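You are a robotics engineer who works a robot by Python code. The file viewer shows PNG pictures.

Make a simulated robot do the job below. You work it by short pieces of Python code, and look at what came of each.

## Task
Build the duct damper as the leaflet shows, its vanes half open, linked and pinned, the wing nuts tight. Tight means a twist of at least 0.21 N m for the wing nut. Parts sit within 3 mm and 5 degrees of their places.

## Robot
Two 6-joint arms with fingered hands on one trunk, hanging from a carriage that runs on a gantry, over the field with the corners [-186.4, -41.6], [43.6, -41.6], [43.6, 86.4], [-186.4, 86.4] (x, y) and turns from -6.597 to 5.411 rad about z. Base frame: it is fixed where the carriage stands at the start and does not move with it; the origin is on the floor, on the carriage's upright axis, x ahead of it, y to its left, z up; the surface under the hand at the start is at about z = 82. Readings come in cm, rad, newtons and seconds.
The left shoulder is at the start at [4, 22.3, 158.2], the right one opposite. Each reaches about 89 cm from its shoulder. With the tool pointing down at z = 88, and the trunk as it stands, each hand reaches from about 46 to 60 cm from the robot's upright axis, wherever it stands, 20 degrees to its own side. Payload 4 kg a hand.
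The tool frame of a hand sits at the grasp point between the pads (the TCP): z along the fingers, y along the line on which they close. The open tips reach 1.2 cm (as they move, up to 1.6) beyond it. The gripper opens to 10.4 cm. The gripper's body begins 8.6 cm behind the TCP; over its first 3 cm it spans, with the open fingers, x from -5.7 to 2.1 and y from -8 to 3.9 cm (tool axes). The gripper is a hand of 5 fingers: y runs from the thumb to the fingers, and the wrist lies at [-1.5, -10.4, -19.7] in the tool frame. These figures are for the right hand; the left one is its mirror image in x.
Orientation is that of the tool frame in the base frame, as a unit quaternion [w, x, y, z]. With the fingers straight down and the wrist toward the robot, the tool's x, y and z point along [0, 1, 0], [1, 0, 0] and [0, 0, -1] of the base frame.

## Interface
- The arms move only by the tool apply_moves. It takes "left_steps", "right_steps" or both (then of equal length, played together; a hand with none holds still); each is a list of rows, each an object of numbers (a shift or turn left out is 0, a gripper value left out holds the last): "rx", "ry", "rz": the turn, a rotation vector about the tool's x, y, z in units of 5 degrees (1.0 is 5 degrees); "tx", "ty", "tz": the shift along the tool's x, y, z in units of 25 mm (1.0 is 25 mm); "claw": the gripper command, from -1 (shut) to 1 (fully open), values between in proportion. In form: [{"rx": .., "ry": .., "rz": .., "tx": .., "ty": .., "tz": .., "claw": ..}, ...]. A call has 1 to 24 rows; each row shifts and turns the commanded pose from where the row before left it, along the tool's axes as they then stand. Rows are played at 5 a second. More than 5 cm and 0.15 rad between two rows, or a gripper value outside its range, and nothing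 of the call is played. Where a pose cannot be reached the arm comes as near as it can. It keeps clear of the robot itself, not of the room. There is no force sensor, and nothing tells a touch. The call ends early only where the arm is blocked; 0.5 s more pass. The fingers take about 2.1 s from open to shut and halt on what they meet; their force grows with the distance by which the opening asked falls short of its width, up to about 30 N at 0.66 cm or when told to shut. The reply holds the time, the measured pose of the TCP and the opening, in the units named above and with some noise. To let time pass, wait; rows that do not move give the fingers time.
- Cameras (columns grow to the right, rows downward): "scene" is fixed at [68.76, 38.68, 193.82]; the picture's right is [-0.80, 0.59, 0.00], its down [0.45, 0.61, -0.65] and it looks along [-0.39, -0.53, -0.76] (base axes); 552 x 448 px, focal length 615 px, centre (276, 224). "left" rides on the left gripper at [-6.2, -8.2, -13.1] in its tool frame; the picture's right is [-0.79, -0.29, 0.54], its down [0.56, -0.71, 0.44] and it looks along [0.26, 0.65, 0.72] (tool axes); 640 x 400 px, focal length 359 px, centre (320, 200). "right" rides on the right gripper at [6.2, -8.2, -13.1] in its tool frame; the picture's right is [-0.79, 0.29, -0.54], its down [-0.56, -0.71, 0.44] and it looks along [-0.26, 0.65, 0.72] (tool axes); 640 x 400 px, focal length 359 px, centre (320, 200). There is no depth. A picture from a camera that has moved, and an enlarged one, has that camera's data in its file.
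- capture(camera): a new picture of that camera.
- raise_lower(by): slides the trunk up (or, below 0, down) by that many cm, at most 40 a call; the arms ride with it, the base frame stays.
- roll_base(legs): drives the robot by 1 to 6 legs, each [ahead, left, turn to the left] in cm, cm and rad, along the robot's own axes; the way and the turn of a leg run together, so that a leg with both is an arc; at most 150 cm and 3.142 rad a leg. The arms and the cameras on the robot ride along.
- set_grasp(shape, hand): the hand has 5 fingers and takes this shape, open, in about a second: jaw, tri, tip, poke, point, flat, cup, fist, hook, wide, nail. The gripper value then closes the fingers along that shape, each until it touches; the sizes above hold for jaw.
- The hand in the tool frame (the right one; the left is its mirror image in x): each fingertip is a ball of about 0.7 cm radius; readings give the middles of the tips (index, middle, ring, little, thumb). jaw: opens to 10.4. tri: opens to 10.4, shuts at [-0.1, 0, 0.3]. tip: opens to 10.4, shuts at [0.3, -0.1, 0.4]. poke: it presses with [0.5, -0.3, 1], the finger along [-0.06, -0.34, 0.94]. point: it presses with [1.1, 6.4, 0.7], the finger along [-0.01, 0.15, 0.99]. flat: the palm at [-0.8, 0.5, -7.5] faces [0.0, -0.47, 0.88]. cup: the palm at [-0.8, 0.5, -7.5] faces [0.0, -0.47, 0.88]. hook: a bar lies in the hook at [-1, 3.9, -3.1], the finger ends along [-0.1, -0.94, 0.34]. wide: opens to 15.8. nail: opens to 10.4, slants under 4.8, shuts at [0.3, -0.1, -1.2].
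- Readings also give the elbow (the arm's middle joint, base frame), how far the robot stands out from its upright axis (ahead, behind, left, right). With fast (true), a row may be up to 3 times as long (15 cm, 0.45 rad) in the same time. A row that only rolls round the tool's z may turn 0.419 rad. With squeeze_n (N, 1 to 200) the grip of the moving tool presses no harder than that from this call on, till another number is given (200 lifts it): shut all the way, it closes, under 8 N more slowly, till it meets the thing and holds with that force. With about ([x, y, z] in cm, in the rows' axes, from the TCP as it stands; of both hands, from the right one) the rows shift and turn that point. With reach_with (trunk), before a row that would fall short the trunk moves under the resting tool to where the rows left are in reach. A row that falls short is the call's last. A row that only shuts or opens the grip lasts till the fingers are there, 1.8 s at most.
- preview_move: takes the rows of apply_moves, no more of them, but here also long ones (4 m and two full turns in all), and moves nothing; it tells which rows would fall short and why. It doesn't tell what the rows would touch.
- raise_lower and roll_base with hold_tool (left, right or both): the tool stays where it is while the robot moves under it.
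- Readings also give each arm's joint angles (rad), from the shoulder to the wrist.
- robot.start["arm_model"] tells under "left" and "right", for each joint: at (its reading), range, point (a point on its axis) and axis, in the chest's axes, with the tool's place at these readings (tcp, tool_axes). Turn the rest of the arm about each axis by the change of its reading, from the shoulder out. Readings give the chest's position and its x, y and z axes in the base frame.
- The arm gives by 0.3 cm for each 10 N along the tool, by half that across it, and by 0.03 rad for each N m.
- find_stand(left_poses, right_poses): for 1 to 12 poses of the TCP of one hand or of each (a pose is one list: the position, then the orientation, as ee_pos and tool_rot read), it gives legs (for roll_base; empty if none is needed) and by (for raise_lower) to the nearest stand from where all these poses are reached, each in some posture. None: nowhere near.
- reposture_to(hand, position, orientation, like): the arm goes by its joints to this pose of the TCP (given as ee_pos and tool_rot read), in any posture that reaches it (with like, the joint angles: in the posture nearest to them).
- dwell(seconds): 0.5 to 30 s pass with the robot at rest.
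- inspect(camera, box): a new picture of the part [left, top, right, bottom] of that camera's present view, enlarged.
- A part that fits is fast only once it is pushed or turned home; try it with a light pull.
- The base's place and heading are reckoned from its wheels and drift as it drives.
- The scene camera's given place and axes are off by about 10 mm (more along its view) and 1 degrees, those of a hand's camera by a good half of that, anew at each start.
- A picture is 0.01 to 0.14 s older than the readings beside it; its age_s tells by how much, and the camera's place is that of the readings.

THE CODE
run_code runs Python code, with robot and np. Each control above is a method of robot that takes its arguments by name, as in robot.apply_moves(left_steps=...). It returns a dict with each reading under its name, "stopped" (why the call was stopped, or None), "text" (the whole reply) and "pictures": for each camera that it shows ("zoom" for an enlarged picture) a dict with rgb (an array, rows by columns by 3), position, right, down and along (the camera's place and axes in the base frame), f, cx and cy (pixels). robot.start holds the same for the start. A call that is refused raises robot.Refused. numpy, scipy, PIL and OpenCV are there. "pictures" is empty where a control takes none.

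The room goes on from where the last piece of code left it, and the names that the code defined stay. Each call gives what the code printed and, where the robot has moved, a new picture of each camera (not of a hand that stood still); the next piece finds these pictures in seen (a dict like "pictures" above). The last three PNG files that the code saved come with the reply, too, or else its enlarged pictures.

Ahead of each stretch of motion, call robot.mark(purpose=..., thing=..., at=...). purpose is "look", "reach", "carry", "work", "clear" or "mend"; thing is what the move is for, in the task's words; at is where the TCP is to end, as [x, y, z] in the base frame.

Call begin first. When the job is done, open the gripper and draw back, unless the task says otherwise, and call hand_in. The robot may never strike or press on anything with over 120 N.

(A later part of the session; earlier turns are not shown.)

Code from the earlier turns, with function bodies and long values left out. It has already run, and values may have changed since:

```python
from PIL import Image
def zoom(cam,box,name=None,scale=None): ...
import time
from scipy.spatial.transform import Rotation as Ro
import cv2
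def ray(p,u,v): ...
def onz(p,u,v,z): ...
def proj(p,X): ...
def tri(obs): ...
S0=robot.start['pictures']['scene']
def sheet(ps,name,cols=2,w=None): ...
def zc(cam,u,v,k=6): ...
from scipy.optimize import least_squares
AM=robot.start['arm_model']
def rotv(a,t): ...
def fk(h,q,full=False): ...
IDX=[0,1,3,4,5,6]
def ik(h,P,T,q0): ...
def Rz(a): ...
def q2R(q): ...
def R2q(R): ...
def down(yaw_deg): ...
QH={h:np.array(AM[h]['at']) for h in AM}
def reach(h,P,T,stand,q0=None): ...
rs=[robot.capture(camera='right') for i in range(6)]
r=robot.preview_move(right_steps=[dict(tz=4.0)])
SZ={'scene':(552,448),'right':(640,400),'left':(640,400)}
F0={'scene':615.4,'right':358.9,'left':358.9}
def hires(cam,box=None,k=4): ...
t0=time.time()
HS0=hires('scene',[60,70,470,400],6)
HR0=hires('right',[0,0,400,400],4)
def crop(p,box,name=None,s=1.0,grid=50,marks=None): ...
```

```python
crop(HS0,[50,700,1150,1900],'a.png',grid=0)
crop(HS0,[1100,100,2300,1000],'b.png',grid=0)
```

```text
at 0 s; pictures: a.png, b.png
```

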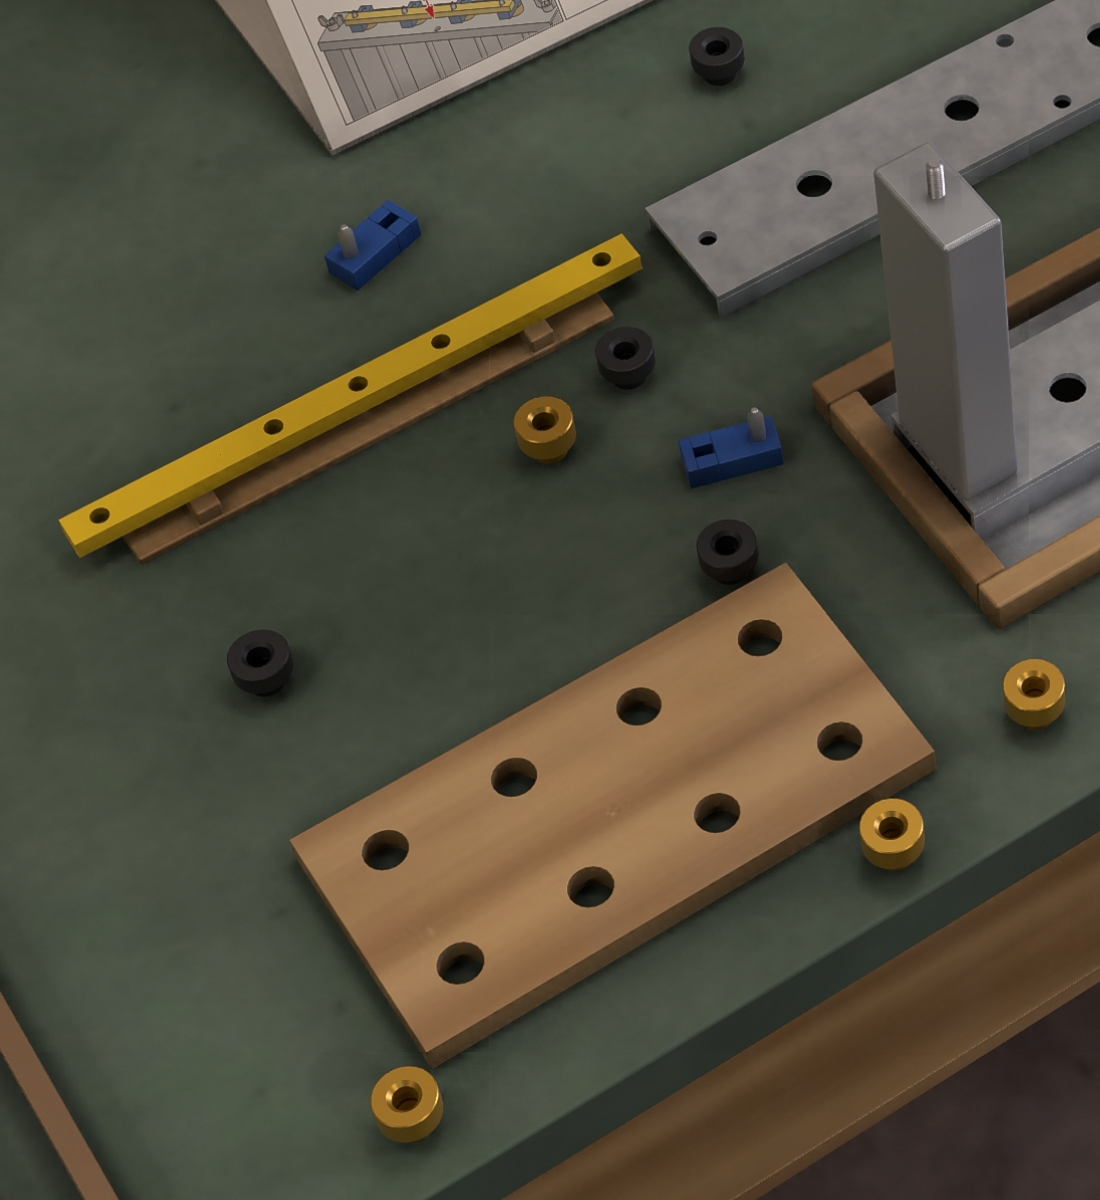

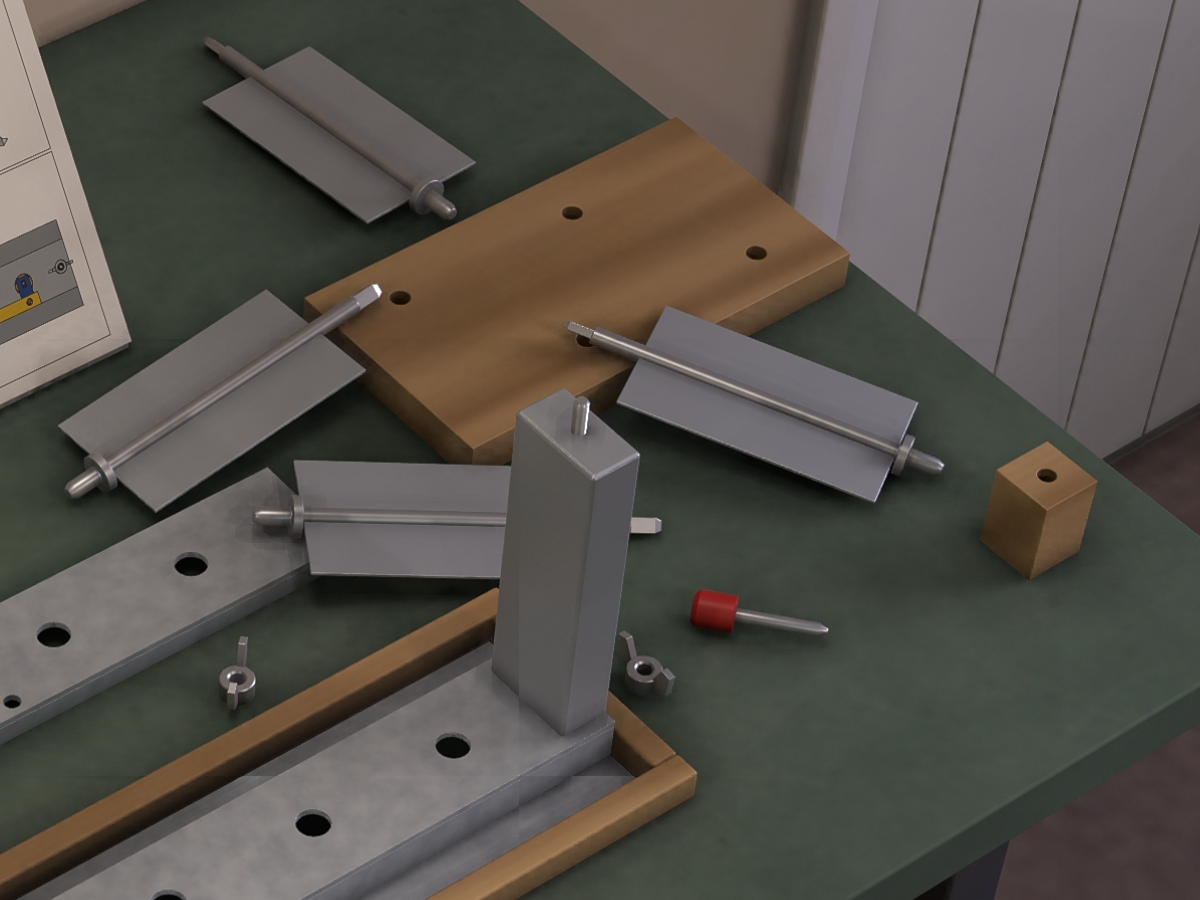

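```python
from scipy.ndimage import map_coordinates,gaussian_filter,gaussian_filter1d
from scipy.sparse import lil_matrix
CAL={'scene':np.zeros(6),'right':np.zeros(6),'left':np.zeros(6)}
DR={0:np.zeros(3)}; DC={0:np.zeros(3)}; STAND=0
VIEWS={};OBS={};LM={};ZG={};VD={}
def to_world(X,st,dr=None):
    d=DR[st] if dr is None else dr
    return (np.asarray(X,float)-DC[st])@Rz(d[2]).T+DC[st]+[d[0],d[1],0]
def to_base(X,st):
    d=DR[st];return (np.asarray(X,float)-DC[st]-[d[0],d[1],0])@Rz(d[2])+DC[st]
def cor(p,cal=None,dr=None,vd=None):
    c=CAL[p['cam']] if cal is None else cal
    R=np.c_[p['right'],p['down'],p['along']];U,_,Vt=np.linalg.svd(R);R=U@Vt
    pos=p['position']+R@c[:3];R=R@Ro.from_rotvec(c[3:]).as_matrix()
    if p['cam']!='scene':
        v=VD.get(p.get('name'),np.zeros(6)) if vd is None else vd
        Q=Ro.from_rotvec(v[3:]).as_matrix();pos=Q@(pos-p['P'])+p['P']+v[:3];R=Q@R
        st=p.get('st',0);d=DR[st] if dr is None else dr
        pos=to_world(pos,st,d);R=Rz(d[2])@R
    o=dict(p);o.update(position=pos,right=R[:,0],down=R[:,1],along=R[:,2]);return o
def samp(p,X):
    uv=proj(p,X)-0.5
    m=uv.astype(np.float32)
    return cv2.remap(p['rgb'],m[...,0],m[...,1],cv2.INTER_LINEAR,borderMode=cv2.BORDER_CONSTANT)
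def ortho(p,C,half=2.0,res=0.02,hy=None):
    hy=hy or half
    xs=np.arange(-half,half,res)+res/2;ys=np.arange(hy,-hy,-res)-res/2
    X,Y=np.meshgrid(xs,ys);return samp(p,np.stack([X+C[0],Y+C[1],np.full(X.shape,C[2])],-1))
def fitcirc(p,C,r,w=0.25,fixr=False,angs=None,it=3):
    C=np.array(C,float);A=np.linspace(0,2*np.pi,90,endpoint=False) if angs is None else np.radians(angs)
    for k in range(it):
        rs=np.arange(max(r-w,0.03),r+w,0.008)
        X=np.stack([C[0]+np.outer(np.cos(A),rs),C[1]+np.outer(np.sin(A),rs),np.full((len(A),len(rs)),C[2])],-1)
        im=np.log(samp(p,X).astype(float)+12)
        im=gaussian_filter1d(im,1.0,axis=0,mode='nearest')
        g=np.linalg.norm(gaussian_filter1d(im,2.0,axis=1,order=1,mode='nearest'),axis=2)
        j=g.argmax(1);e=rs[j];pts=np.c_[C[0]+e*np.cos(A),C[1]+e*np.sin(A)]
        # ransac
        best=None;rng=np.random.default_rng(0)
        for _ in range(150):
            s=pts[rng.choice(len(pts),3,replace=False)]
            M=2*(s[1:]-s[0]);
            if abs(np.linalg.det(M))<1e-3*r*r: continue
            c=np.linalg.solve(M,(s[1:]**2).sum(1)-(s[0]**2).sum());rr=np.linalg.norm(s[0]-c)
            if abs(rr-r)>(0.04 if fixr else w): continue
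            n=np.exp(-((np.linalg.norm(pts-c,axis=1)-rr)/0.02)**2).sum()
            if best is None or n>best[0]: best=(n,c,rr)
        if best is None: return C,r,0
        s=least_squares(lambda x:np.linalg.norm(pts-x[:2],axis=1)-(r if fixr else x[2]),np.r_[best[1],best[2]],loss='cauchy',f_scale=0.01)
        C[:2]=s.x[:2];r=r if fixr else s.x[2];q=(np.abs(s.fun)<0.025).mean();w=max(w*0.45,0.05)
    return C,r,q
def tile(p,C,r,label='',half=None,n=150):
    half=half or max(r*1.7,0.8);res=2*half/n
    im=ortho(p,C,half,res)[:n,:n].copy();im=np.clip(255*(im/255.)**0.7,0,255).astype(np.uint8)
    for a in np.linspace(0,2*np.pi,24,endpoint=False):
        cv2.circle(im,(int(round(n/2-.5+r/res*np.cos(a))),int(round(n/2-.5+r/res*np.sin(a)))),1,(0,255,255),-1)
    cv2.putText(im,label,(2,11),0,0.4,(255,80,80),1,cv2.LINE_AA);return im
def addview(name,p):
    p['name']=name;p.setdefault('st',STAND);VIEWS[name]=p;return p
addview('S0',HS0);addview('R0',HR0)
RAD={}
def obs_circ(vn,lm,uv=None,z=None,r=None,w=0.25,sig=1.0,minq=0.4,**kw):
    p=cor(VIEWS[vn]);r=r or RAD[lm]
    C=LM[lm] if uv is None else onz(p,uv[0],uv[1],z if z is not None else LM[lm][2])
    C,rr,q=fitcirc(p,C,r,w,**kw)
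    if q>=minq: OBS[(vn,lm)]=(*proj(p,C),sig)
    LM.setdefault(lm,C);RAD.setdefault(lm,r)
    return tile(p,C,rr,'%s %.2f %.1f'%(lm,rr,q))
def obs_pt(vn,lm,uv,z=None,sig=2.0):
    OBS[(vn,lm)]=(uv[0]+.5,uv[1]+.5,sig)
    if lm not in LM: LM[lm]=onz(cor(VIEWS[vn]),uv[0],uv[1],z)
T=[]
sa=lambda u,v:(u+50,v+700); sb=lambda u,v:(u+800,v+400); sc=lambda u,v:(u+1100,v+100); ra=lambda u,v:(u,v+300)
for lm,s,rr,z,rad in [('k0',(385,849),(577,434),83.2,.8),('k1',(513,777),(476,549),83.2,.8),('k2',(639,706),(358,683),83.2,.8),('k3',(759,637),(220,841),83.2,.8),
  ('k4',(460,962),(415,336),83.2,.8),('k5',(590,886),(298,447),83.2,.8),('k6',(717,812),(162,577),83.2,.8),('k7',(839,741),None,83.2,.8),
  ('l0',(99,515),(1087,674),84,.33),('l1',(274,427),(1007,844),84,.33),('l2',(357,383),(961,941),84,.33),('l3',(440,341),(911,1049),84,.33),('l4',(601,259),None,84,.33),
  ('b1',(259,656),(841,585),84,1.1),('b2',(625,350),(672,1178),84,1.1),('b3',(727,544),(343,944),84,1.1),('b4',(716,47),None,84,1.1),
  ('y1',(405,1097),(388,176),84,1.1),('y2',(544,420),(716,1002),84,1.1),('y3',(891,825),None,84,1.1),('y4',(1034,685),None,84,1.1),
  ('t0',(708,238),None,83,.35),('t1',(814,183),None,83,.7),('t2',(961,107),None,83,.7)]:
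    T.append(obs_circ('S0',lm,sa(*s),z,rad,w=0.2));ZG[lm]=lm[0]
    if rr: T.append(obs_circ('R0',lm,ra(*rr),z,rad,w=0.2))
for lm,s,z,rad in [('h1',(318,687),84,.7),('h2',(468,603),84,.7),('h3',(613,522),84,.7),('h4',(753,445),84,.7),('t3',(353,334),83,.7),('t4',(491,264),83,.7),('t5',(255,340),83,.35),('t6',(312,401),83,.35)]:
    T.append(obs_circ('S0',lm,sb(*s),z,rad,w=0.2));ZG[lm]=lm[0]
sheet(T,'a.png',cols=8)
```

```text
at 0 s; pictures: a.png
```

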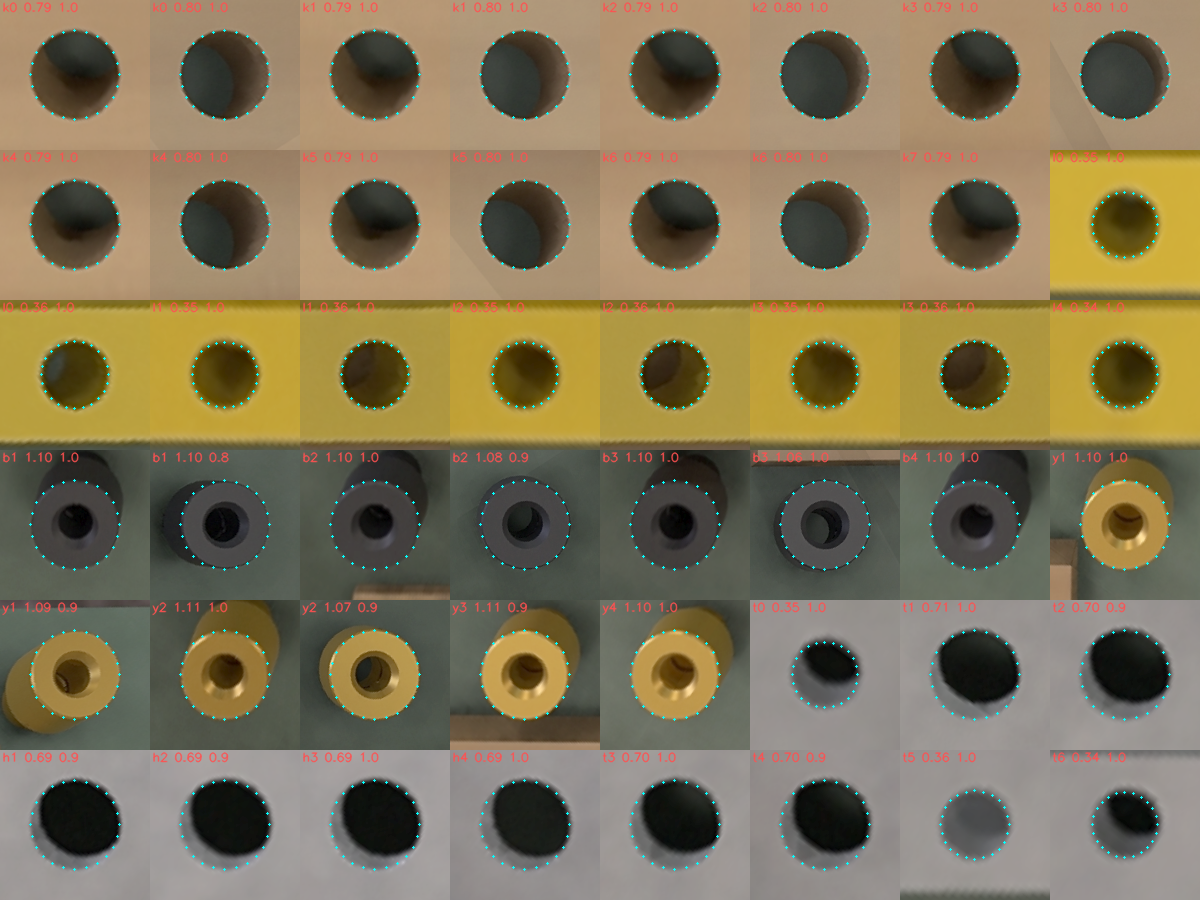

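```python
DIST=[]; ZPR={}; XPR={}
PRI={'scene':np.r_[1.0,1.0,1.5,[0.017]*3],'right':np.r_[[0.5]*3,[0.01]*3],'left':np.r_[[0.5]*3,[0.01]*3]}
def BA(verbose=True,only=None):
    obs=[(k,v) for k,v in OBS.items() if only is None or k[0] in only]
    lms=sorted({k[1] for k,v in obs});vs=sorted({k[0] for k,v in obs})
    hv=[v for v in vs if VIEWS[v]['cam']!='scene'];sts=sorted({VIEWS[v]['st'] for v in hv}-{0});gs=sorted({ZG[l] for l in lms if l in ZG})
    ix={};x0=[]
    def add(k,v): ix[k]=slice(len(x0),len(x0)+len(v));x0.extend(v)
    for c in CAL: add(('c',c),CAL[c])
    for v in hv: add(('v',v),VD.get(v,np.zeros(6)))
    for s in sts: add(('s',s),DR[s])
    for l in lms: add(('l',l),LM[l])
    for g in gs: add(('g',g),[np.mean([LM[l][2] for l in lms if ZG.get(l)==g])])
    x0=np.array(x0,float)
    byv={v:[(k[1],o) for k,o in obs if k[0]==v] for v in vs}
    dist=[d for d in DIST if d[0] in lms and d[1] in lms]
    def f(x,deps=None):
        out=[]
        def put(r,*ks):
            out.append(np.atleast_1d(r))
            if deps is not None: deps.append((len(out[-1]),ks))
        for v in vs:
            p=VIEWS[v];hand=p['cam']!='scene';st=p['st']
            ks=[('c',p['cam'])]+([('v',v)] if hand else [])+([('s',st)] if hand and st else [])
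            pc=cor(p,x[ix['c',p['cam']]],x[ix['s',st]] if hand and st else None,x[ix['v',v]] if hand else None)
            X=np.array([x[ix['l',l]] for l,o in byv[v]]);O=np.array([o for l,o in byv[v]])
            E=(proj(pc,X)-O[:,:2])/O[:,2:3]
            for (l,o),e in zip(byv[v],E): put(e,*ks,('l',l))
        for c in CAL: put(x[ix['c',c]]/PRI[c],('c',c))
        for v in hv: put(x[ix['v',v]]/np.r_[[0.035]*3,[0.0012]*3],('v',v))
        for s in sts: put(x[ix['s',s]]/[2,2,0.03],('s',s))
        for l in lms:
            if l in ZG: put((x[ix['l',l]][2]-x[ix['g',ZG[l]]][0])/0.01,('l',l),('g',ZG[l]))
            zp=ZPR.get(l,(x0[ix['l',l]][2],3.0));put((x[ix['l',l]][2]-zp[0])/zp[1],('l',l))
        for a,b,d,s in dist: put((np.linalg.norm(x[ix['l',a]]-x[ix['l',b]])-d)/s,('l',a),('l',b))
        return np.concatenate(out)
    deps=[];r0=f(x0,deps);Sp=lil_matrix((len(r0),len(x0)),dtype=int);i=0
    for n,ks in deps:
        for k in ks: Sp[i:i+n,ix[k]]=1
        i+=n
    from scipy.optimize._numdiff import approx_derivative,group_columns
    Sp=Sp.tocsr();G=group_columns(Sp);x=x0.copy();nobs=2*len(obs)
    for it in range(12):
        r=f(x);J=approx_derivative(f,x,method='2-point',abs_step=1e-6,f0=r,sparsity=(Sp,G)).toarray()
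        w=np.ones(len(r))
        if it>=3: w[:nobs]=1/np.sqrt(1+(r[:nobs]/2.5)**2)
        Jw=J*w[:,None];Hh=Jw.T@Jw;dx=-np.linalg.solve(Hh+1e-9*np.eye(len(x)),Jw.T@(r*w));x+=dx
        if it>4 and np.abs(dx).max()<1e-4: break
    sd=np.sqrt(np.diag(np.linalg.inv(Hh)));r=f(x)
    for c in CAL: CAL[c]=x[ix['c',c]].copy()
    for v in hv: VD[v]=x[ix['v',v]].copy()
    for s in sts: DR[s]=x[ix['s',s]].copy()
    global SD;SD={}
    for l in lms: LM[l]=x[ix['l',l]].copy();SD[l]=sd[ix['l',l]]
    if verbose:
        print('rms',np.sqrt((r[:nobs]**2).mean()).round(2),'n',len(obs))
        k=[(v,l) for v in vs for l,o in byv[v]];e=np.linalg.norm(r[:nobs].reshape(-1,2),axis=1)
        print('worst',[(k[i],e[i].round(1)) for i in np.argsort(-e)[:4]])
        for c in CAL: print(c,CAL[c][:3],np.degrees(CAL[c][3:]),'sd',sd[ix['c',c]][:3],np.degrees(sd[ix['c',c]][3:]))
        for s in sts[-2:]: print('stand',s,DR[s][:2],np.degrees(DR[s][2]).round(2),'sd',sd[ix['s',s]][:2])
obs_pt('S0','kc0',sa(290,842),83.2);obs_pt('R0','kc0',ra(684,423));obs_pt('S0','kc1',sa(430,1053),83.2);obs_pt('R0','kc1',ra(400,245))
obs_pt('S0','kc2',sa(786,563),83.2);obs_pt('R0','kc2',ra(235,975));obs_pt('S0','kc3',sa(935,752),83.2)
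for k in ('kc0','kc1','kc2','kc3'): ZG[k]='k'
for l in ('y1','y2','y3','y4'): ZG[l]='b'
ZPR['k0']=(83.2,0.5)
BA()
for l in sorted(LM): print(l,LM[l],SD[l])
D=lambda a,b:np.linalg.norm(LM[a]-LM[b]).round(3)
print([D(*x) for x in [('k0','k1'),('k1','k2'),('k2','k3'),('k0','k4'),('l0','l1'),('l1','l3'),('l3','l4'),('l1','l2'),('h1','h2'),('h2','h3'),('h3','h4'),('t1','t2'),('t2','t3'),('t3','t4'),('t0','t1'),('t5','t6')]])
```

```text
rms 0.41 n 55
worst [(('S0', 'y2'), np.float64(2.8)), (('S0', 'kc1'), np.float64(1.5)), (('R0', 'kc1'), np.float64(1.1)), (('S0', 'b3'), np.float64(1.1))]
scene [ 0.89  0.28 -0.37] [-0.13  0.03 -0.5 ] sd [0.75 0.69 1.21] [0.25 0.31 0.38]
right [0.09 0.1  0.27] [-0.21  0.33  0.4 ] sd [0.46 0.45 0.42] [0.39 0.34 0.33]
left [0. 0. 0.] [0. 0. 0.] sd [0.5 0.5 0.5] [0.57 0.57 0.57]
b1 [ 52.43 -40.74  84.02] [0.56 0.54 0.35]
b2 [ 34.87 -45.29  84.03] [0.53 0.53 0.35]
b3 [ 36.4  -35.19  84.02] [0.51 0.5  0.35]
b4 [ 23.9  -56.93  84.03] [0.57 0.58 0.35]
h1 [ 22.22 -33.87  84.  ] [0.81 1.14 1.5 ]
h2 [ 15.18 -33.87  84.  ] [0.89 1.15 1.5 ]
h3 [  8.15 -33.87  84.  ] [0.98 1.15 1.5 ]
h4 [  1.13 -33.85  84.  ] [1.08 1.16 1.5 ]
k0 [ 52.41 -31.32  83.34] [0.55 0.53 0.35]
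k1 [ 47.4  -31.31  83.34] [0.53 0.51 0.35]
k2 [ 42.4  -31.31  83.34] [0.51 0.51 0.35]
k3 [ 37.41 -31.31  83.34] [0.5  0.5  0.35]
k4 [ 52.4  -25.92  83.33] [0.54 0.53 0.35]
k5 [ 47.4  -25.93  83.33] [0.52 0.52 0.35]
k6 [ 42.4  -25.93  83.33] [0.51 0.51 0.35]
k7 [ 37.4  -25.92  83.33] [0.5  0.5  0.35]
kc0 [ 54.89 -33.58  83.33] [0.56 0.54 0.35]
kc1 [ 54.84 -23.62  83.33] [0.55 0.54 0.35]
kc2 [ 34.91 -33.59  83.33] [0.51 0.5  0.35]
kc3 [ 34.92 -23.55  83.33] [0.5  0.51 0.35]
l0 [ 54.41 -49.59  84.17] [0.59 0.57 0.36]
l1 [ 47.41 -49.59  84.17] [0.57 0.55 0.36]
l2 [ 43.9  -49.58  84.17] [0.56 0.55 0.36]
l3 [ 40.4  -49.57  84.17] [0.55 0.54 0.36]
l4 [ 33.4  -49.58  84.17] [0.54 0.54 0.36]
t0 [ 29.09 -49.05  83.  ] [0.68 1.06 1.13]
t1 [ 24.17 -49.05  83.  ] [0.71 1.07 1.13]
t2 [ 17.13 -49.04  83.  ] [0.76 1.07 1.13]
t3 [ 10.09 -49.04  83.  ] [0.82 1.08 1.13]
t4 [  3.04 -49.04  83.  ] [0.89 1.09 1.13]
t5 [ 13.61 -51.14  83.  ] [0.8  1.09 1.13]
t6 [ 13.61 -46.92  83.  ] [0.79 1.05 1.13]
y1 [ 56.32 -22.18  84.03] [0.56 0.54 0.35]
y2 [ 39.12 -44.    84.03] [0.53 0.52 0.35]
y3 [ 37.98 -21.55  84.03] [0.5  0.5  0.35]
y4 [ 30.77 -23.47  84.03] [0.49 0.5  0.35]
[np.float64(5.003), np.float64(5.002), np.float64(4.997), np.float64(5.393), np.float64(7.005), np.float64(7.003), np.float64(7.0), np.float64(3.503), np.float64(7.033), np.float64(7.032), np.float64(7.022), np.float64(7.045), np.float64(7.04), np.float64(7.042), np.float64(4.917), np.float64(4.219)]
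at 0 s; pictures: none, as the robot has not moved
```

```python
DIST+= [('h1','h4',21,.01),('h1','h2',7,.01),('h2','h3',7,.01),('t1','t4',21,.01),('t1','t2',7,.01),('t2','t3',7,.01),('l0','l4',21,.01),('k0','k3',15,.01),('k4','k7',15,.01)]
BA()
S=cor(HS0)
for l in ('h1','h4','t0','t1','t4','k0','b1','l0'): print(l,LM[l])
def ony(p,u,v,y):
    d=ray(p,u,v); return p['position']+d*(y-p['position'][1])/d[1]
yc=LM['h1'][1]
print('stud base',ony(S,*sb(187,497),yc),'top',ony(S,*sb(184,464),yc));print('stud base',ony(S,*sb(879,132),yc),'top',ony(S,*sb(882,100),yc))
zt=ony(S,*sb(187,497),yc)[2]
for uv in [(125,471),(196,552),(252,520),(178,443),(818,111),(894,181),(940,153),(864,89)]: print('post',onz(S,*sb(*uv),zt))
zr=LM['h1'][2]
for uv in [(223,820),(914,421),(143,718),(790,345)]: print('rail',onz(S,*sb(*uv),zr))
for uv in [(645,209),(718,300)]: print('trail',onz(S,*sa(*uv),LM['t0'][2]))
print('trail',onz(S,*sc(269,468),LM['t0'][2]))
for n,pts,z in [('A',[(68,491),(380,289),(59,427),(266,290),(365,371),(157,511)],83.4),('B',[(943,467),(567,325),(667,306),(918,402),(876,501),(617,403)],83.4),('C',[(254,517),(661,526),(294,461),(311,574)],83.6),('D',[(455,215),(206,39),(203,103),(309,47),(476,162),(368,222)],82.8)]:
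    X=np.array([onz(S,*sc(*p),z) for p in pts]);print(n,X[:,:2].tolist().__repr__()[:0],X[:,:2].round(1).tolist(),'len',np.linalg.norm(X[0]-X[1]).round(2),'w',np.linalg.norm(X[2]-X[3]).round(2))
for n,uv,z in [('pin head',(693,610),83),('pin tip',(829,631),82.4),('wn1',(238,680),83),('wn2',(644,668),83),('pinblock',(1047,475),86),('blk',(305,300),84),('blk',(674,118),84),('blk',(849,255),84),('blk',(474,447),84)]: print(n,onz(S,*sc(*uv),z))
for n,uv,z in [('c1',sa(372,238),83.2),('c2',sa(730,445),83.2),('c3',sb(536,825),83.2),('c4',sb(736,722),83.2),('leaf',sa(333,153),82.1),('leaf',sc(131,343),82.1)]: print(n,onz(S,*uv,z))
Image.fromarray(np.clip(255*(ortho(S,[15,-47,83.4],46,0.07,29)/255.)**0.8,0,255).astype(np.uint8)).save('a.png')
```

```text
rms 0.41 n 55
worst [(('S0', 'y2'), np.float64(2.7)), (('S0', 'kc1'), np.float64(1.5)), (('S0', 'b3'), np.float64(1.1)), (('R0', 'kc1'), np.float64(1.1))]
scene [ 0.92  0.25 -0.3 ] [-0.15  0.01 -0.48] sd [0.74 0.68 0.44] [0.24 0.31 0.38]
right [0.07 0.1  0.3 ] [-0.23  0.34  0.4 ] sd [0.44 0.45 0.39] [0.38 0.33 0.33]
left [0. 0. 0.] [0. 0. 0.] sd [0.5 0.5 0.5] [0.57 0.57 0.57]
h1 [ 22.38 -33.63  84.34]
h4 [  1.38 -33.61  84.34]
t0 [ 29.29 -48.63  83.52]
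t1 [ 24.39 -48.62  83.52]
t4 [  3.39 -48.59  83.52]
k0 [ 52.41 -31.34  83.31]
b1 [ 52.43 -40.76  84.  ]
l0 [ 54.41 -49.61  84.15]
stud base [ 27.28 -33.63  98.52] top [ 27.28 -33.63 100.23]
stud base [ -3.62 -33.63  98.61] top [ -3.58 -33.63 100.26]
post [ 28.36 -35.88  98.52]
post [ 28.38 -31.38  98.52]
post [ 26.05 -31.46  98.52]
post [ 26.17 -35.91  98.52]
post [ -2.56 -35.94  98.52]
post [ -2.44 -31.35  98.52]
post [ -4.8  -31.5   98.52]
post [ -4.75 -35.86  98.52]
rail [ 28.68 -30.57  84.34]
rail [ -4.67 -30.84  84.34]
rail [ 28.51 -36.26  84.34]
rail [ -3.28 -37.02  84.34]
trail [ 30.52 -51.38  83.52]
trail [ 30.59 -45.67  83.52]
trail [ -2.73 -51.31  83.52]
A  [[5.0, -55.3], [-13.8, -57.8], [3.1, -58.8], [-9.6, -60.7], [-9.9, -53.9], [2.6, -52.1]] len 19.03 w 12.84
B  [[-26.4, -34.4], [-19.1, -51.0], [-23.6, -49.3], [-28.4, -38.1], [-22.6, -34.6], [-17.6, -45.8]] len 18.06 w 12.22
C  [[-0.4, -49.2], [-14.0, -38.7], [-3.8, -51.0], [-0.3, -45.1]] len 17.26 w 6.84
D  [[-20.3, -60.3], [-18.7, -77.7], [-15.7, -73.8], [-22.4, -74.3], [-23.5, -62.8], [-16.7, -62.3]] len 17.41 w 6.73
pin head [-12.3  -34.55  83.  ]
pin tip [-16.55 -30.7   82.4 ]
wn1 [  5.47 -42.47  83.  ]
wn2 [ -8.48 -33.23  83.  ]
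pinblock [-27.42 -29.79  86.  ]
blk [-10.22 -58.62  84.  ]
blk [-32.1  -58.72  84.  ]
blk [-32.09 -46.64  84.  ]
blk [-10.37 -46.79  84.  ]
c1 [ 39.88 -56.61  83.2 ]
c2 [ 33.74 -39.55  83.2 ]
c3 [ 19.02 -24.32  83.2 ]
c4 [ 10.04 -23.75  83.2 ]
leaf [ 38.77 -62.56  82.1 ]
leaf [ -3.46 -62.58  82.1 ]
at 0 s; pictures: a.png
```

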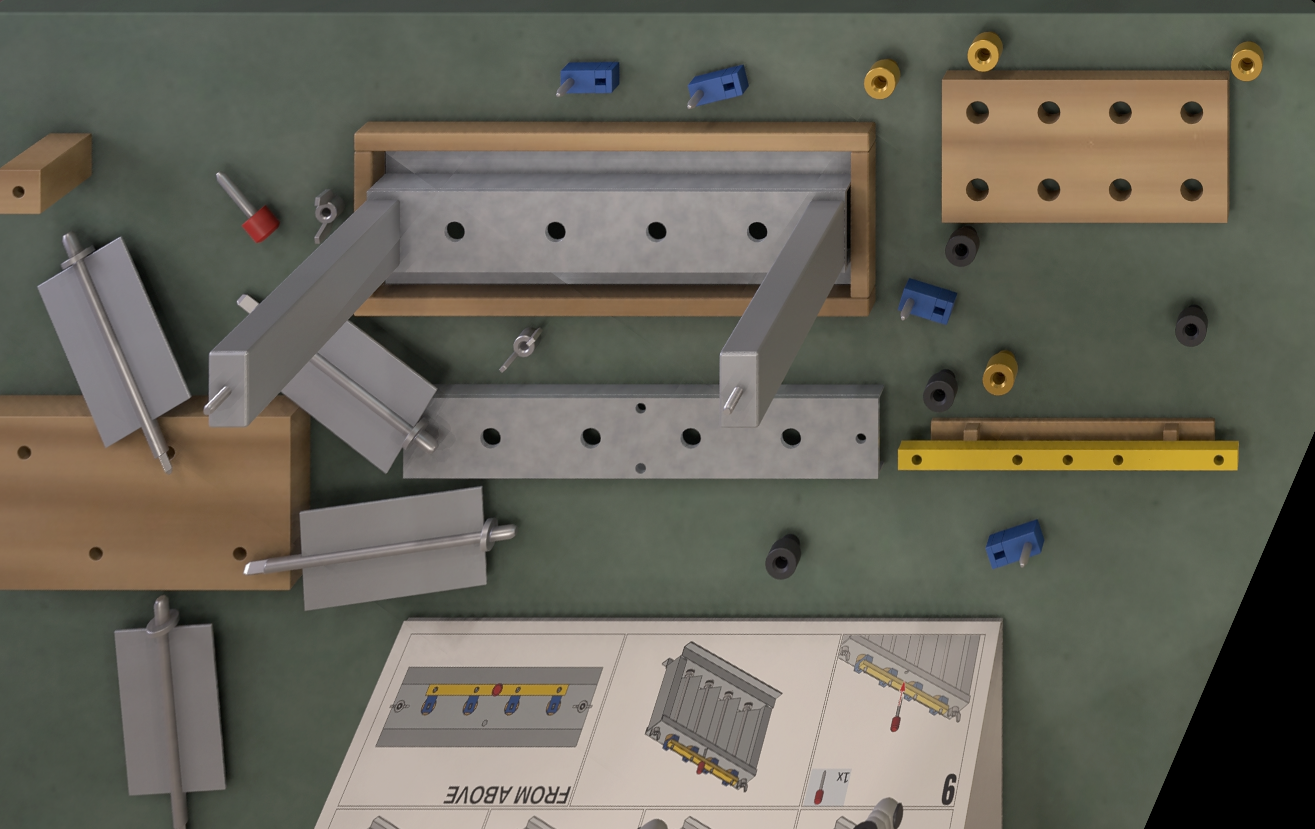

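```python
S0c=cor(dict(S0,cam='scene'))
print('wall foot',onz(S,*sc(1105,458),0),onz(S,*sc(1199,407),0),'table back',onz(S,*sc(40,46),82.1),onz(S,*sc(140,0),82.1),onz(S0c,0,195,82.1))
print('leaflet top', ony(S0c,72,92,-78),ony(S0c,72,92,-75), 'rear foot',onz(S0c,90,167,82.1))
def pose(P,T): return [float(x) for x in P]+R2q(T)
bush=[pose(LM[b],down(0)) for b in ('b1','b2','b3','b4')]
holes=[pose(LM['h1']+[0,0,1],down(-80)),pose(LM['h2']+[0,0,1],down(-30)),pose(LM['h3']+[0,0,1],down(60)),pose(LM['h4']+[0,0,1],down(80))]
for n,ps in [('all',bush+holes),('holes',holes),('no b1',bush[1:]+holes),('h1',holes[:1]),('h4',holes[3:]),('b1',bush[:1])]:
    print(n,robot.find_stand(right_poses=ps)['text'].replace('\n',' '))
def ikc(h,P,T,stand,q0,n=6):
    # follow from q0's pose to the target by small steps (keeps the branch)
    x,y,hd,z=stand;Rb=Rz(hd);P1=Rb.T@(np.array(P)-[x,y,z]);T1=Rb.T@T
    P0,T0=fk(h,q0);rv=Ro.from_matrix(T1@T0.T).as_rotvec();q=np.array(q0)
    for s in np.linspace(0,1,n+1)[1:]:
        q,e=ik(h,P0+(P1-P0)*s,Ro.from_rotvec(rv*s).as_matrix()@T0,q)
    return q,e,Rb@fk(h,q,True)[2][3]+[x,y,z]
for stand in [(0,0,0,158),(-10,-5,0,150),(-15,-10,0,145),(-20,-10,0,140)]:
    print(stand)
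    for n,P,yaw in [('b1',LM['b1'],0),('b2',LM['b2'],0),('b4',LM['b4'],0),('h1',LM['h1'],-80),('h2',LM['h2'],-30),('h3',LM['h3'],60),('h4',LM['h4'],80)]:
        q,e,el=ikc('right',P+[0,0,.5],down(yaw),stand,QH['right']);print('  ',n,q,round(e,2),el)
```

```text
wall foot [-108.57  -83.81    0.  ] [-118.53  -83.61    0.  ] table back [-12.35 -82.71  82.1 ] [-18.45 -82.84  82.1 ] [ 61.08 -85.75  82.1 ]
leaflet top [ 38.49 -78.   108.34] [ 39.25 -75.   110.52] rear foot [ 38.65 -81.9   82.1 ]
all legs: [[7.5, -7.5, 0.0]] by: -10.0
holes legs: [] by: -10.0
no b1 legs: [[0.0, -7.5, 0.0]] by: -10.0
h1 legs: [] by: -10.0
h4 legs: [] by: -10.0
b1 legs: [] by: -30.0
(0, 0, 0, 158)
   b1 [ 0.54  0.23  0.    0.29  0.91 -0.26 -0.87] 2.12 [ 23.85 -30.14 130.84]
   b2 [-0.1   0.37  0.    1.03  0.84 -0.37 -0.55] 0.0 [  3.9  -34.75 125.78]
   b4 [-0.16  0.64  0.    0.76  1.89 -0.45 -1.43] 0.0 [  2.64 -42.91 130.31]
   h1 [-0.34 -0.05  0.    1.15 -0.92 -0.91  2.  ] 0.0 [ -4.59 -20.42 124.59]
   h2 [-0.63  0.16  0.    1.2  -1.47 -0.25  2.05] 0.0 [-13.7  -27.75 128.84]
   h3 [-0.65  0.44  0.    1.45  1.42 -0.74 -1.81] 0.0 [-12.31 -37.05 131.36]
   h4 [-0.7   0.45  0.    1.43  1.39 -0.9  -2.11] 0.0 [-13.71 -37.25 132.39]
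(-10, -5, 0, 150)
   b1 [ 0.72  0.13  0.    0.24  0.4  -0.31 -0.4 ] 1.67 [ 18.83 -31.85 126.42]
   b2 [-0.    0.29  0.    1.25  0.4  -0.62 -0.15] 0.0 [ -3.14 -37.06 116.99]
   b4 [-0.27  0.59  0.    1.32  0.86 -0.46 -0.32] 0.0 [-10.72 -46.54 121.7 ]
   h1 [-0.2  -0.19  0.    1.34 -0.91 -1.16  1.74] 0.0 [ -9.68 -20.82 116.27]
   h2 [-0.56 -0.08  0.    1.62 -0.67 -0.56  0.95] 0.0 [-21.56 -24.64 119.28]
   h3 [-0.62  0.39  0.    1.83  1.01 -0.89 -1.3 ] 0.0 [-22.15 -40.28 122.36]
   h4 [-0.71  0.43  0.    1.85  1.09 -1.03 -1.63] 0.0 [-24.19 -41.69 124.4 ]
(-15, -10, 0, 145)
   b1 [ 0.82  0.05  0.    0.2   0.13 -0.35 -0.13] 1.47 [ 16.21 -34.12 123.79]
   b2 [ 0.07  0.19  0.    1.36  0.22 -0.79 -0.06] 0.0 [ -5.46 -38.77 111.52]
   b4 [-0.24  0.54  0.    1.52  0.57 -0.64 -0.04] 0.0 [-15.2  -49.87 115.56]
   h1 [-0.09 -0.32  0.    1.37 -1.   -1.28  1.66] 0.0 [-11.05 -21.6  112.16]
   h2 [-0.48 -0.26  0.    1.75 -0.67 -0.72  0.72] 0.0 [-23.53 -23.31 114.09]
   h3 [-0.55  0.24  0.    2.    0.79 -1.1  -1.12] 0.0 [-25.78 -40.6  114.9 ]
   h4 [-0.65  0.3   0.    2.05  0.9  -1.23 -1.43] 0.0 [-28.51 -42.57 117.05]
(-20, -10, 0, 140)
   b1 [ 0.92  0.05  0.    0.2   0.09 -0.41 -0.09] 2.55 [ 13.09 -33.98 121.44]
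   b2 [ 0.21  0.19  0.    1.36  0.22 -0.92 -0.05] 0.0 [ -6.16 -38.77 107.53]
   b4 [-0.13  0.56  0.    1.58  0.56 -0.8   0.  ] 0.0 [-16.86 -50.63 110.73]
   h1 [ 0.04 -0.33  0.    1.4  -0.98 -1.4   1.55] 0.0 [-11.84 -21.28 107.53]
   h2 [-0.36 -0.3   0.    1.85 -0.61 -0.91  0.57] 0.0 [-24.6  -22.13 108.13]
   h3 [-0.44  0.27  0.    2.09  0.77 -1.25 -0.99] 0.0 [-27.3  -41.45 108.66]
   h4 [-0.55  0.35  0.    2.16  0.91 -1.36 -1.27] 0.0 [-30.44 -44.17 110.95]
at 0 s; pictures: scene
```

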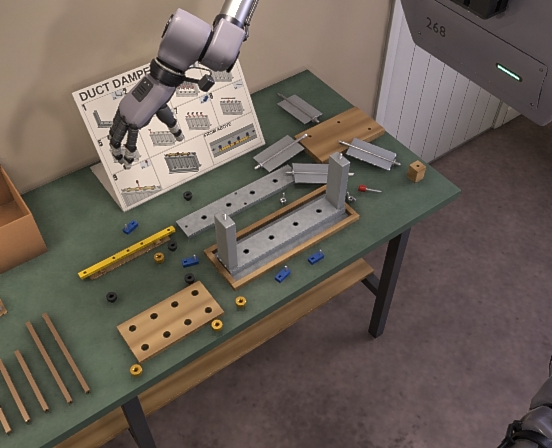

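```python
def sweep(h,P,yaws,stand,q0):
    out=[];q=q0
    for y in yaws:
        q,e,el=ikc(h,P,down(y),stand,q,n=2 if out else 6);out.append((y,q,e,el))
    return out
for stand in [(0,0,0,146),(0,0,0,138),(8,-4,0,148),(12,-4,0,150)]:
    print(stand)
    for n,P,ys in [('b1',LM['b1'],[0]),('b3',LM['b3'],[0,-45,-90,-130,-165]),('b4',LM['b4'],[0,45,90]),('h1',LM['h1'],[0,-45,-90]),('h4',LM['h4'],[45,90])]:
        o=sweep('right',P+[0,0,-.3 if n[0]=='b' else .7],ys,stand,QH['right']);y,q,e,el=o[-1];print('  ',n,y,q,round(e,2),el)
print(robot.find_stand(right_poses=[pose(LM['b3'],down(-165))])['text'])
print(robot.find_stand(right_poses=[pose(LM['b3'],down(-165)),holes[1]])['text'])
print(robot.find_stand(right_poses=[pose(LM['b3'],down(-165)),bush[0]]+holes)['text'])
```

```text
(0, 0, 0, 146)
   b1 0 [ 0.21  0.27  0.    1.1   0.39 -0.69 -0.19] 0.0 [ 13.93 -31.61 114.25]
   b3 -165 [ 0.31  0.05  0.    0.97 -0.14 -1.9   2.85] 0.0 [ 17.29 -23.94 114.16]
   b4 90 [ 0.09  0.78  0.    0.75  1.42 -1.52 -2.32] 0.0 [  9.24 -46.47 121.88]
   h1 -90 [-0.46 -0.12  0.    1.7  -0.79 -1.3   1.76] 0.0 [ -8.51 -18.16 114.07]
   h4 90 [-1.04  0.74  0.    1.97  1.34 -0.83 -1.82] 0.0 [-16.46 -45.43 130.52]
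(0, 0, 0, 138)
   b1 0 [ 0.14  0.34  0.    1.44  0.37 -0.93 -0.06] 0.0 [ 11.42 -33.64 106.23]
   b3 -165 [ 0.2   0.03  0.    1.3  -0.24 -2.01  2.79] 3.84 [ 13.9  -23.25 104.92]
   b4 90 [-0.16  0.96  0.    0.76 -1.45  1.51  0.66] 0.0 [  3.82 -50.47 118.01]
   h1 -90 [-0.5  -0.17  0.    1.98 -0.8  -1.46  1.57] 0.0 [ -9.57 -16.58 106.75]
   h4 90 [-1.15  0.99  0.    2.17  1.35 -0.77 -1.57] 3.32 [-12.08 -51.02 127.53]
(8, -4, 0, 148)
   b1 0 [-0.05  0.22  0.    1.36  0.28 -0.67 -0.07] 0.0 [ 13.26 -33.94 114.34]
   b3 -165 [ 0.05 -0.03  0.    1.24 -0.19 -1.92  2.88] 0.0 [ 16.91 -25.26 113.82]
   b4 90 [-0.33  0.83  0.    1.14  1.62 -1.31 -2.22] 0.0 [  7.37 -51.75 125.11]
   h1 -90 [-0.66 -0.23  0.    1.69 -0.95 -1.13  1.9 ] 0.0 [ -6.06 -18.29 119.66]
   h4 90 [-1.13  0.52  0.    1.92  1.23 -0.83 -1.98] 0.0 [-13.67 -43.35 132.4 ]
(12, -4, 0, 150)
   b1 0 [-0.15  0.23  0.    1.39  0.28 -0.6  -0.07] 0.0 [ 14.09 -34.06 116.39]
   b3 -165 [-0.04 -0.03  0.    1.28 -0.19 -1.86  2.89] 0.0 [ 17.57 -25.24 115.51]
   b4 90 [-0.37  0.81  0.    1.07  1.64 -1.27 -2.32] 0.0 [ 10.14 -51.16 126.75]
   h1 -90 [-0.73 -0.22  0.    1.63 -0.98 -1.04  2.01] 0.0 [ -4.1  -18.92 122.89]
   h4 90 [-1.09  0.48  0.    1.38 -1.45  0.79  0.45] 0.0 [ -9.64 -42.15 133.13]
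legs: [[15.0, 0.0, 0.0]]
by: -10.0
legs: [[15.0, 0.0, 0.0]]
by: -10.0
legs: [[7.5, -7.5, 0.0]]
by: -10.0
at 0 s; pictures: scene
```

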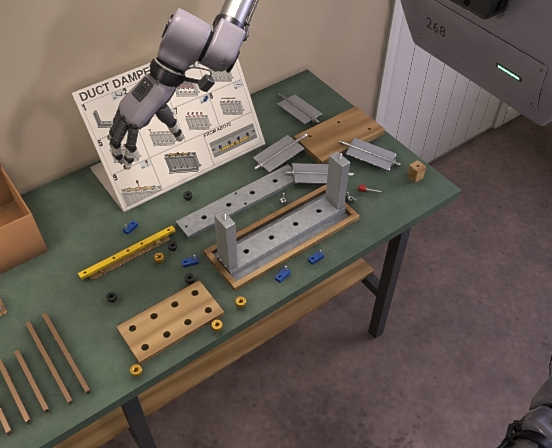

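```python
ST=dict(robot.start)
CMD={h:[np.array(ST[h+'_ee_pos']),down(0)] for h in ('left','right')}
CLAW={'left':1.0,'right':1.0}
def upd(r):
    global ST
    ST={**ST,**{k:v for k,v in r.items() if k!='pictures'}}
    if r.get('stopped'): print('STOPPED:',r['stopped'])
    return r
def meas(h): return np.array(ST[h+'_ee_pos']),q2R(ST[h+'_tool_rot'])
def rep(h='right'):
    P,T=meas(h);print(h,'t',ST['clock'],'P',P,'dP',P-CMD[h][0],'dR',np.degrees(Ro.from_matrix(T@CMD[h][1].T).as_rotvec()),'gap',ST[h+'_finger_gap'],'q',np.array(ST[h+'_joint angles']))
def snap(name,cam,box=None,k=3):
    p=hires(cam,box,k)
    if cam!='scene': p['P'],p['T']=meas(cam);p['tips']=np.array(ST[cam+'_fingertips'])
    return addview(name,p)
def lift(by):
    r=upd(robot.raise_lower(by=by))
    for h in CMD: CMD[h][0]=CMD[h][0]+[0,0,by]
    return r
robot.mark(purpose='reach',thing='black bush',at=[34.9,-45.3,84.0])
r=upd(robot.set_grasp(shape='tri',hand='right'));print(ST['right_fingertips'])
r=lift(-11);print(r['text']);rep();rep('left')
```

```text
[[1.02, 5.82, 0.29], [-1.01, 5.82, 0.47], [-2.53, -0.74, -4.96], [-4.21, -0.98, -5.55], [0.11, -5.84, 0.23]]
clock: 2.8
left_ee_pos: [59.28, 42.52, 103.54]
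left_tool_rot: [-0.001, 0.706, 0.708, 0.0]
left_finger_gap: 10.33
left_shape: jaw
left_fingertips: [[-1.03, 5.82, 0.25], [1.06, 5.9, 0.37], [3.12, 5.88, 0.04], [5.51, 5.49, -1.78], [-0.01, -5.88, 0.19]]
left_joint angles: [0.374, 0.379, 0.0, 1.433, 0.396, -1.171, -0.054]
left_elbow: [18.41, 34.84, 118.64]
right_ee_pos: [35.82, -44.01, 103.38]
right_tool_rot: [0.001, 0.707, 0.707, 0.0]
right_finger_gap: 10.38
right_shape: tri
right_fingertips: [[1.02, 5.82, 0.29], [-1.01, 5.82, 0.47], [-2.58, -0.69, -5.5], [-4.15, -0.99, -6.28], [0.05, -6.01, 0.22]]
right_joint angles: [-0.745, 1.175, 0.0, 2.107, 0.286, -0.625, 0.934]
right_elbow: [-2.58, -54.09, 135.1]
trunk travel left (down, up): [-64.5, 15.5]
robot x, y, heading: [-0.06, 0.2, 0.002]
stands out: [66.8, 10.1, 48.8, 61.9]
chest position: [0.02, -0.01, 147.14]
chest axes: [[1.0, 0.0, -0.0001], [0.0, 1.0, 0.0002], [0.0001, -0.0002, 1.0]]
right t 2.8 P [ 35.82 -44.01 103.38] dP [0.   0.16 0.03] dR [-0.08 -0.08  0.  ] gap 10.38 q [-0.74  1.18  0.    2.11  0.29 -0.62  0.93]
left t 2.8 P [ 59.28  42.52 103.54] dP [-0.05 -0.07  0.17] dR [0.08 0.08 0.16] gap 10.33 q [ 0.37  0.38  0.    1.43  0.4  -1.17 -0.05]
at 3 s; pictures: scene, right, left
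```

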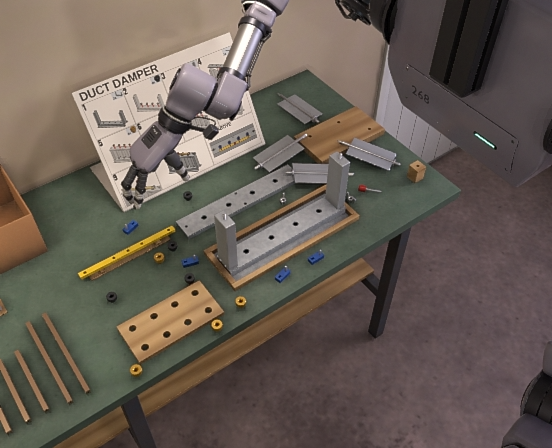

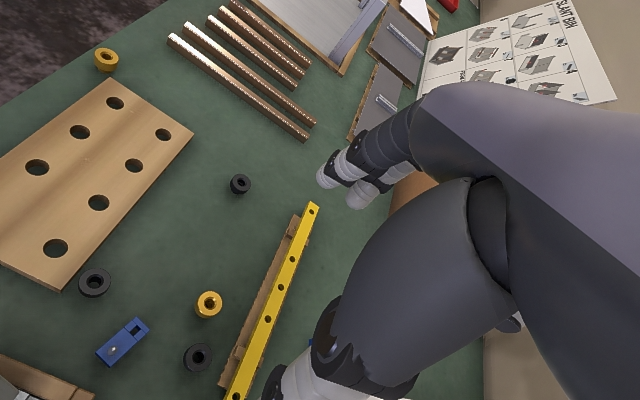

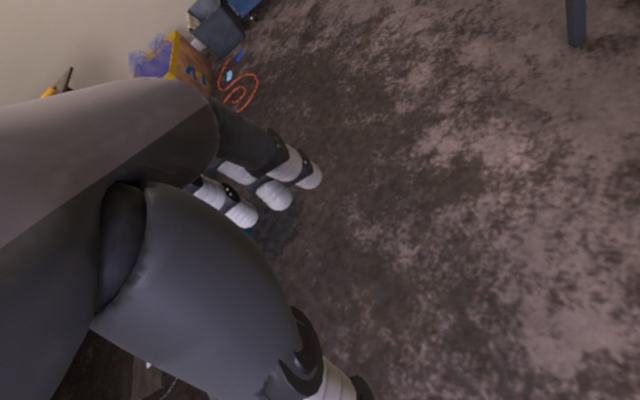

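```python
R1=snap('R1','right',[0,30,420,400],4)
L1=hires('scene',[68,28,270,215],6)
crop(L1,[0,0,1212,900],'a.png',grid=0)
def autoobs(vn,lms,w=0.35,show='b.png',**kw):
    p=cor(VIEWS[vn]);T=[];H,W=p['rgb'].shape[:2]
    for l in lms:
        d=LM[l]-p['position']
        if d@p['along']<3: continue
        u,v=proj(p,LM[l]);m=RAD[l]*p['f']/(d@p['along'])*0.6
        if m<u<W-m and m<v<H-m: T.append(obs_circ(vn,l,w=min(w,RAD[l]*0.9),**kw))
    if show and T: sheet(T,show,cols=8)
    return T
KS=['k%d'%i for i in range(8)];LS=['l%d'%i for i in range(5)]
autoobs('R1',KS+LS+['b1','b2','b3','y1','y2'],w=0.25)
c=crop(R1,[1200,380,1680,800],None,s=1.5,grid=50);Image.fromarray(c).save('c.png')
```

```text
at 3 s; pictures: a.png, b.png, c.png
```

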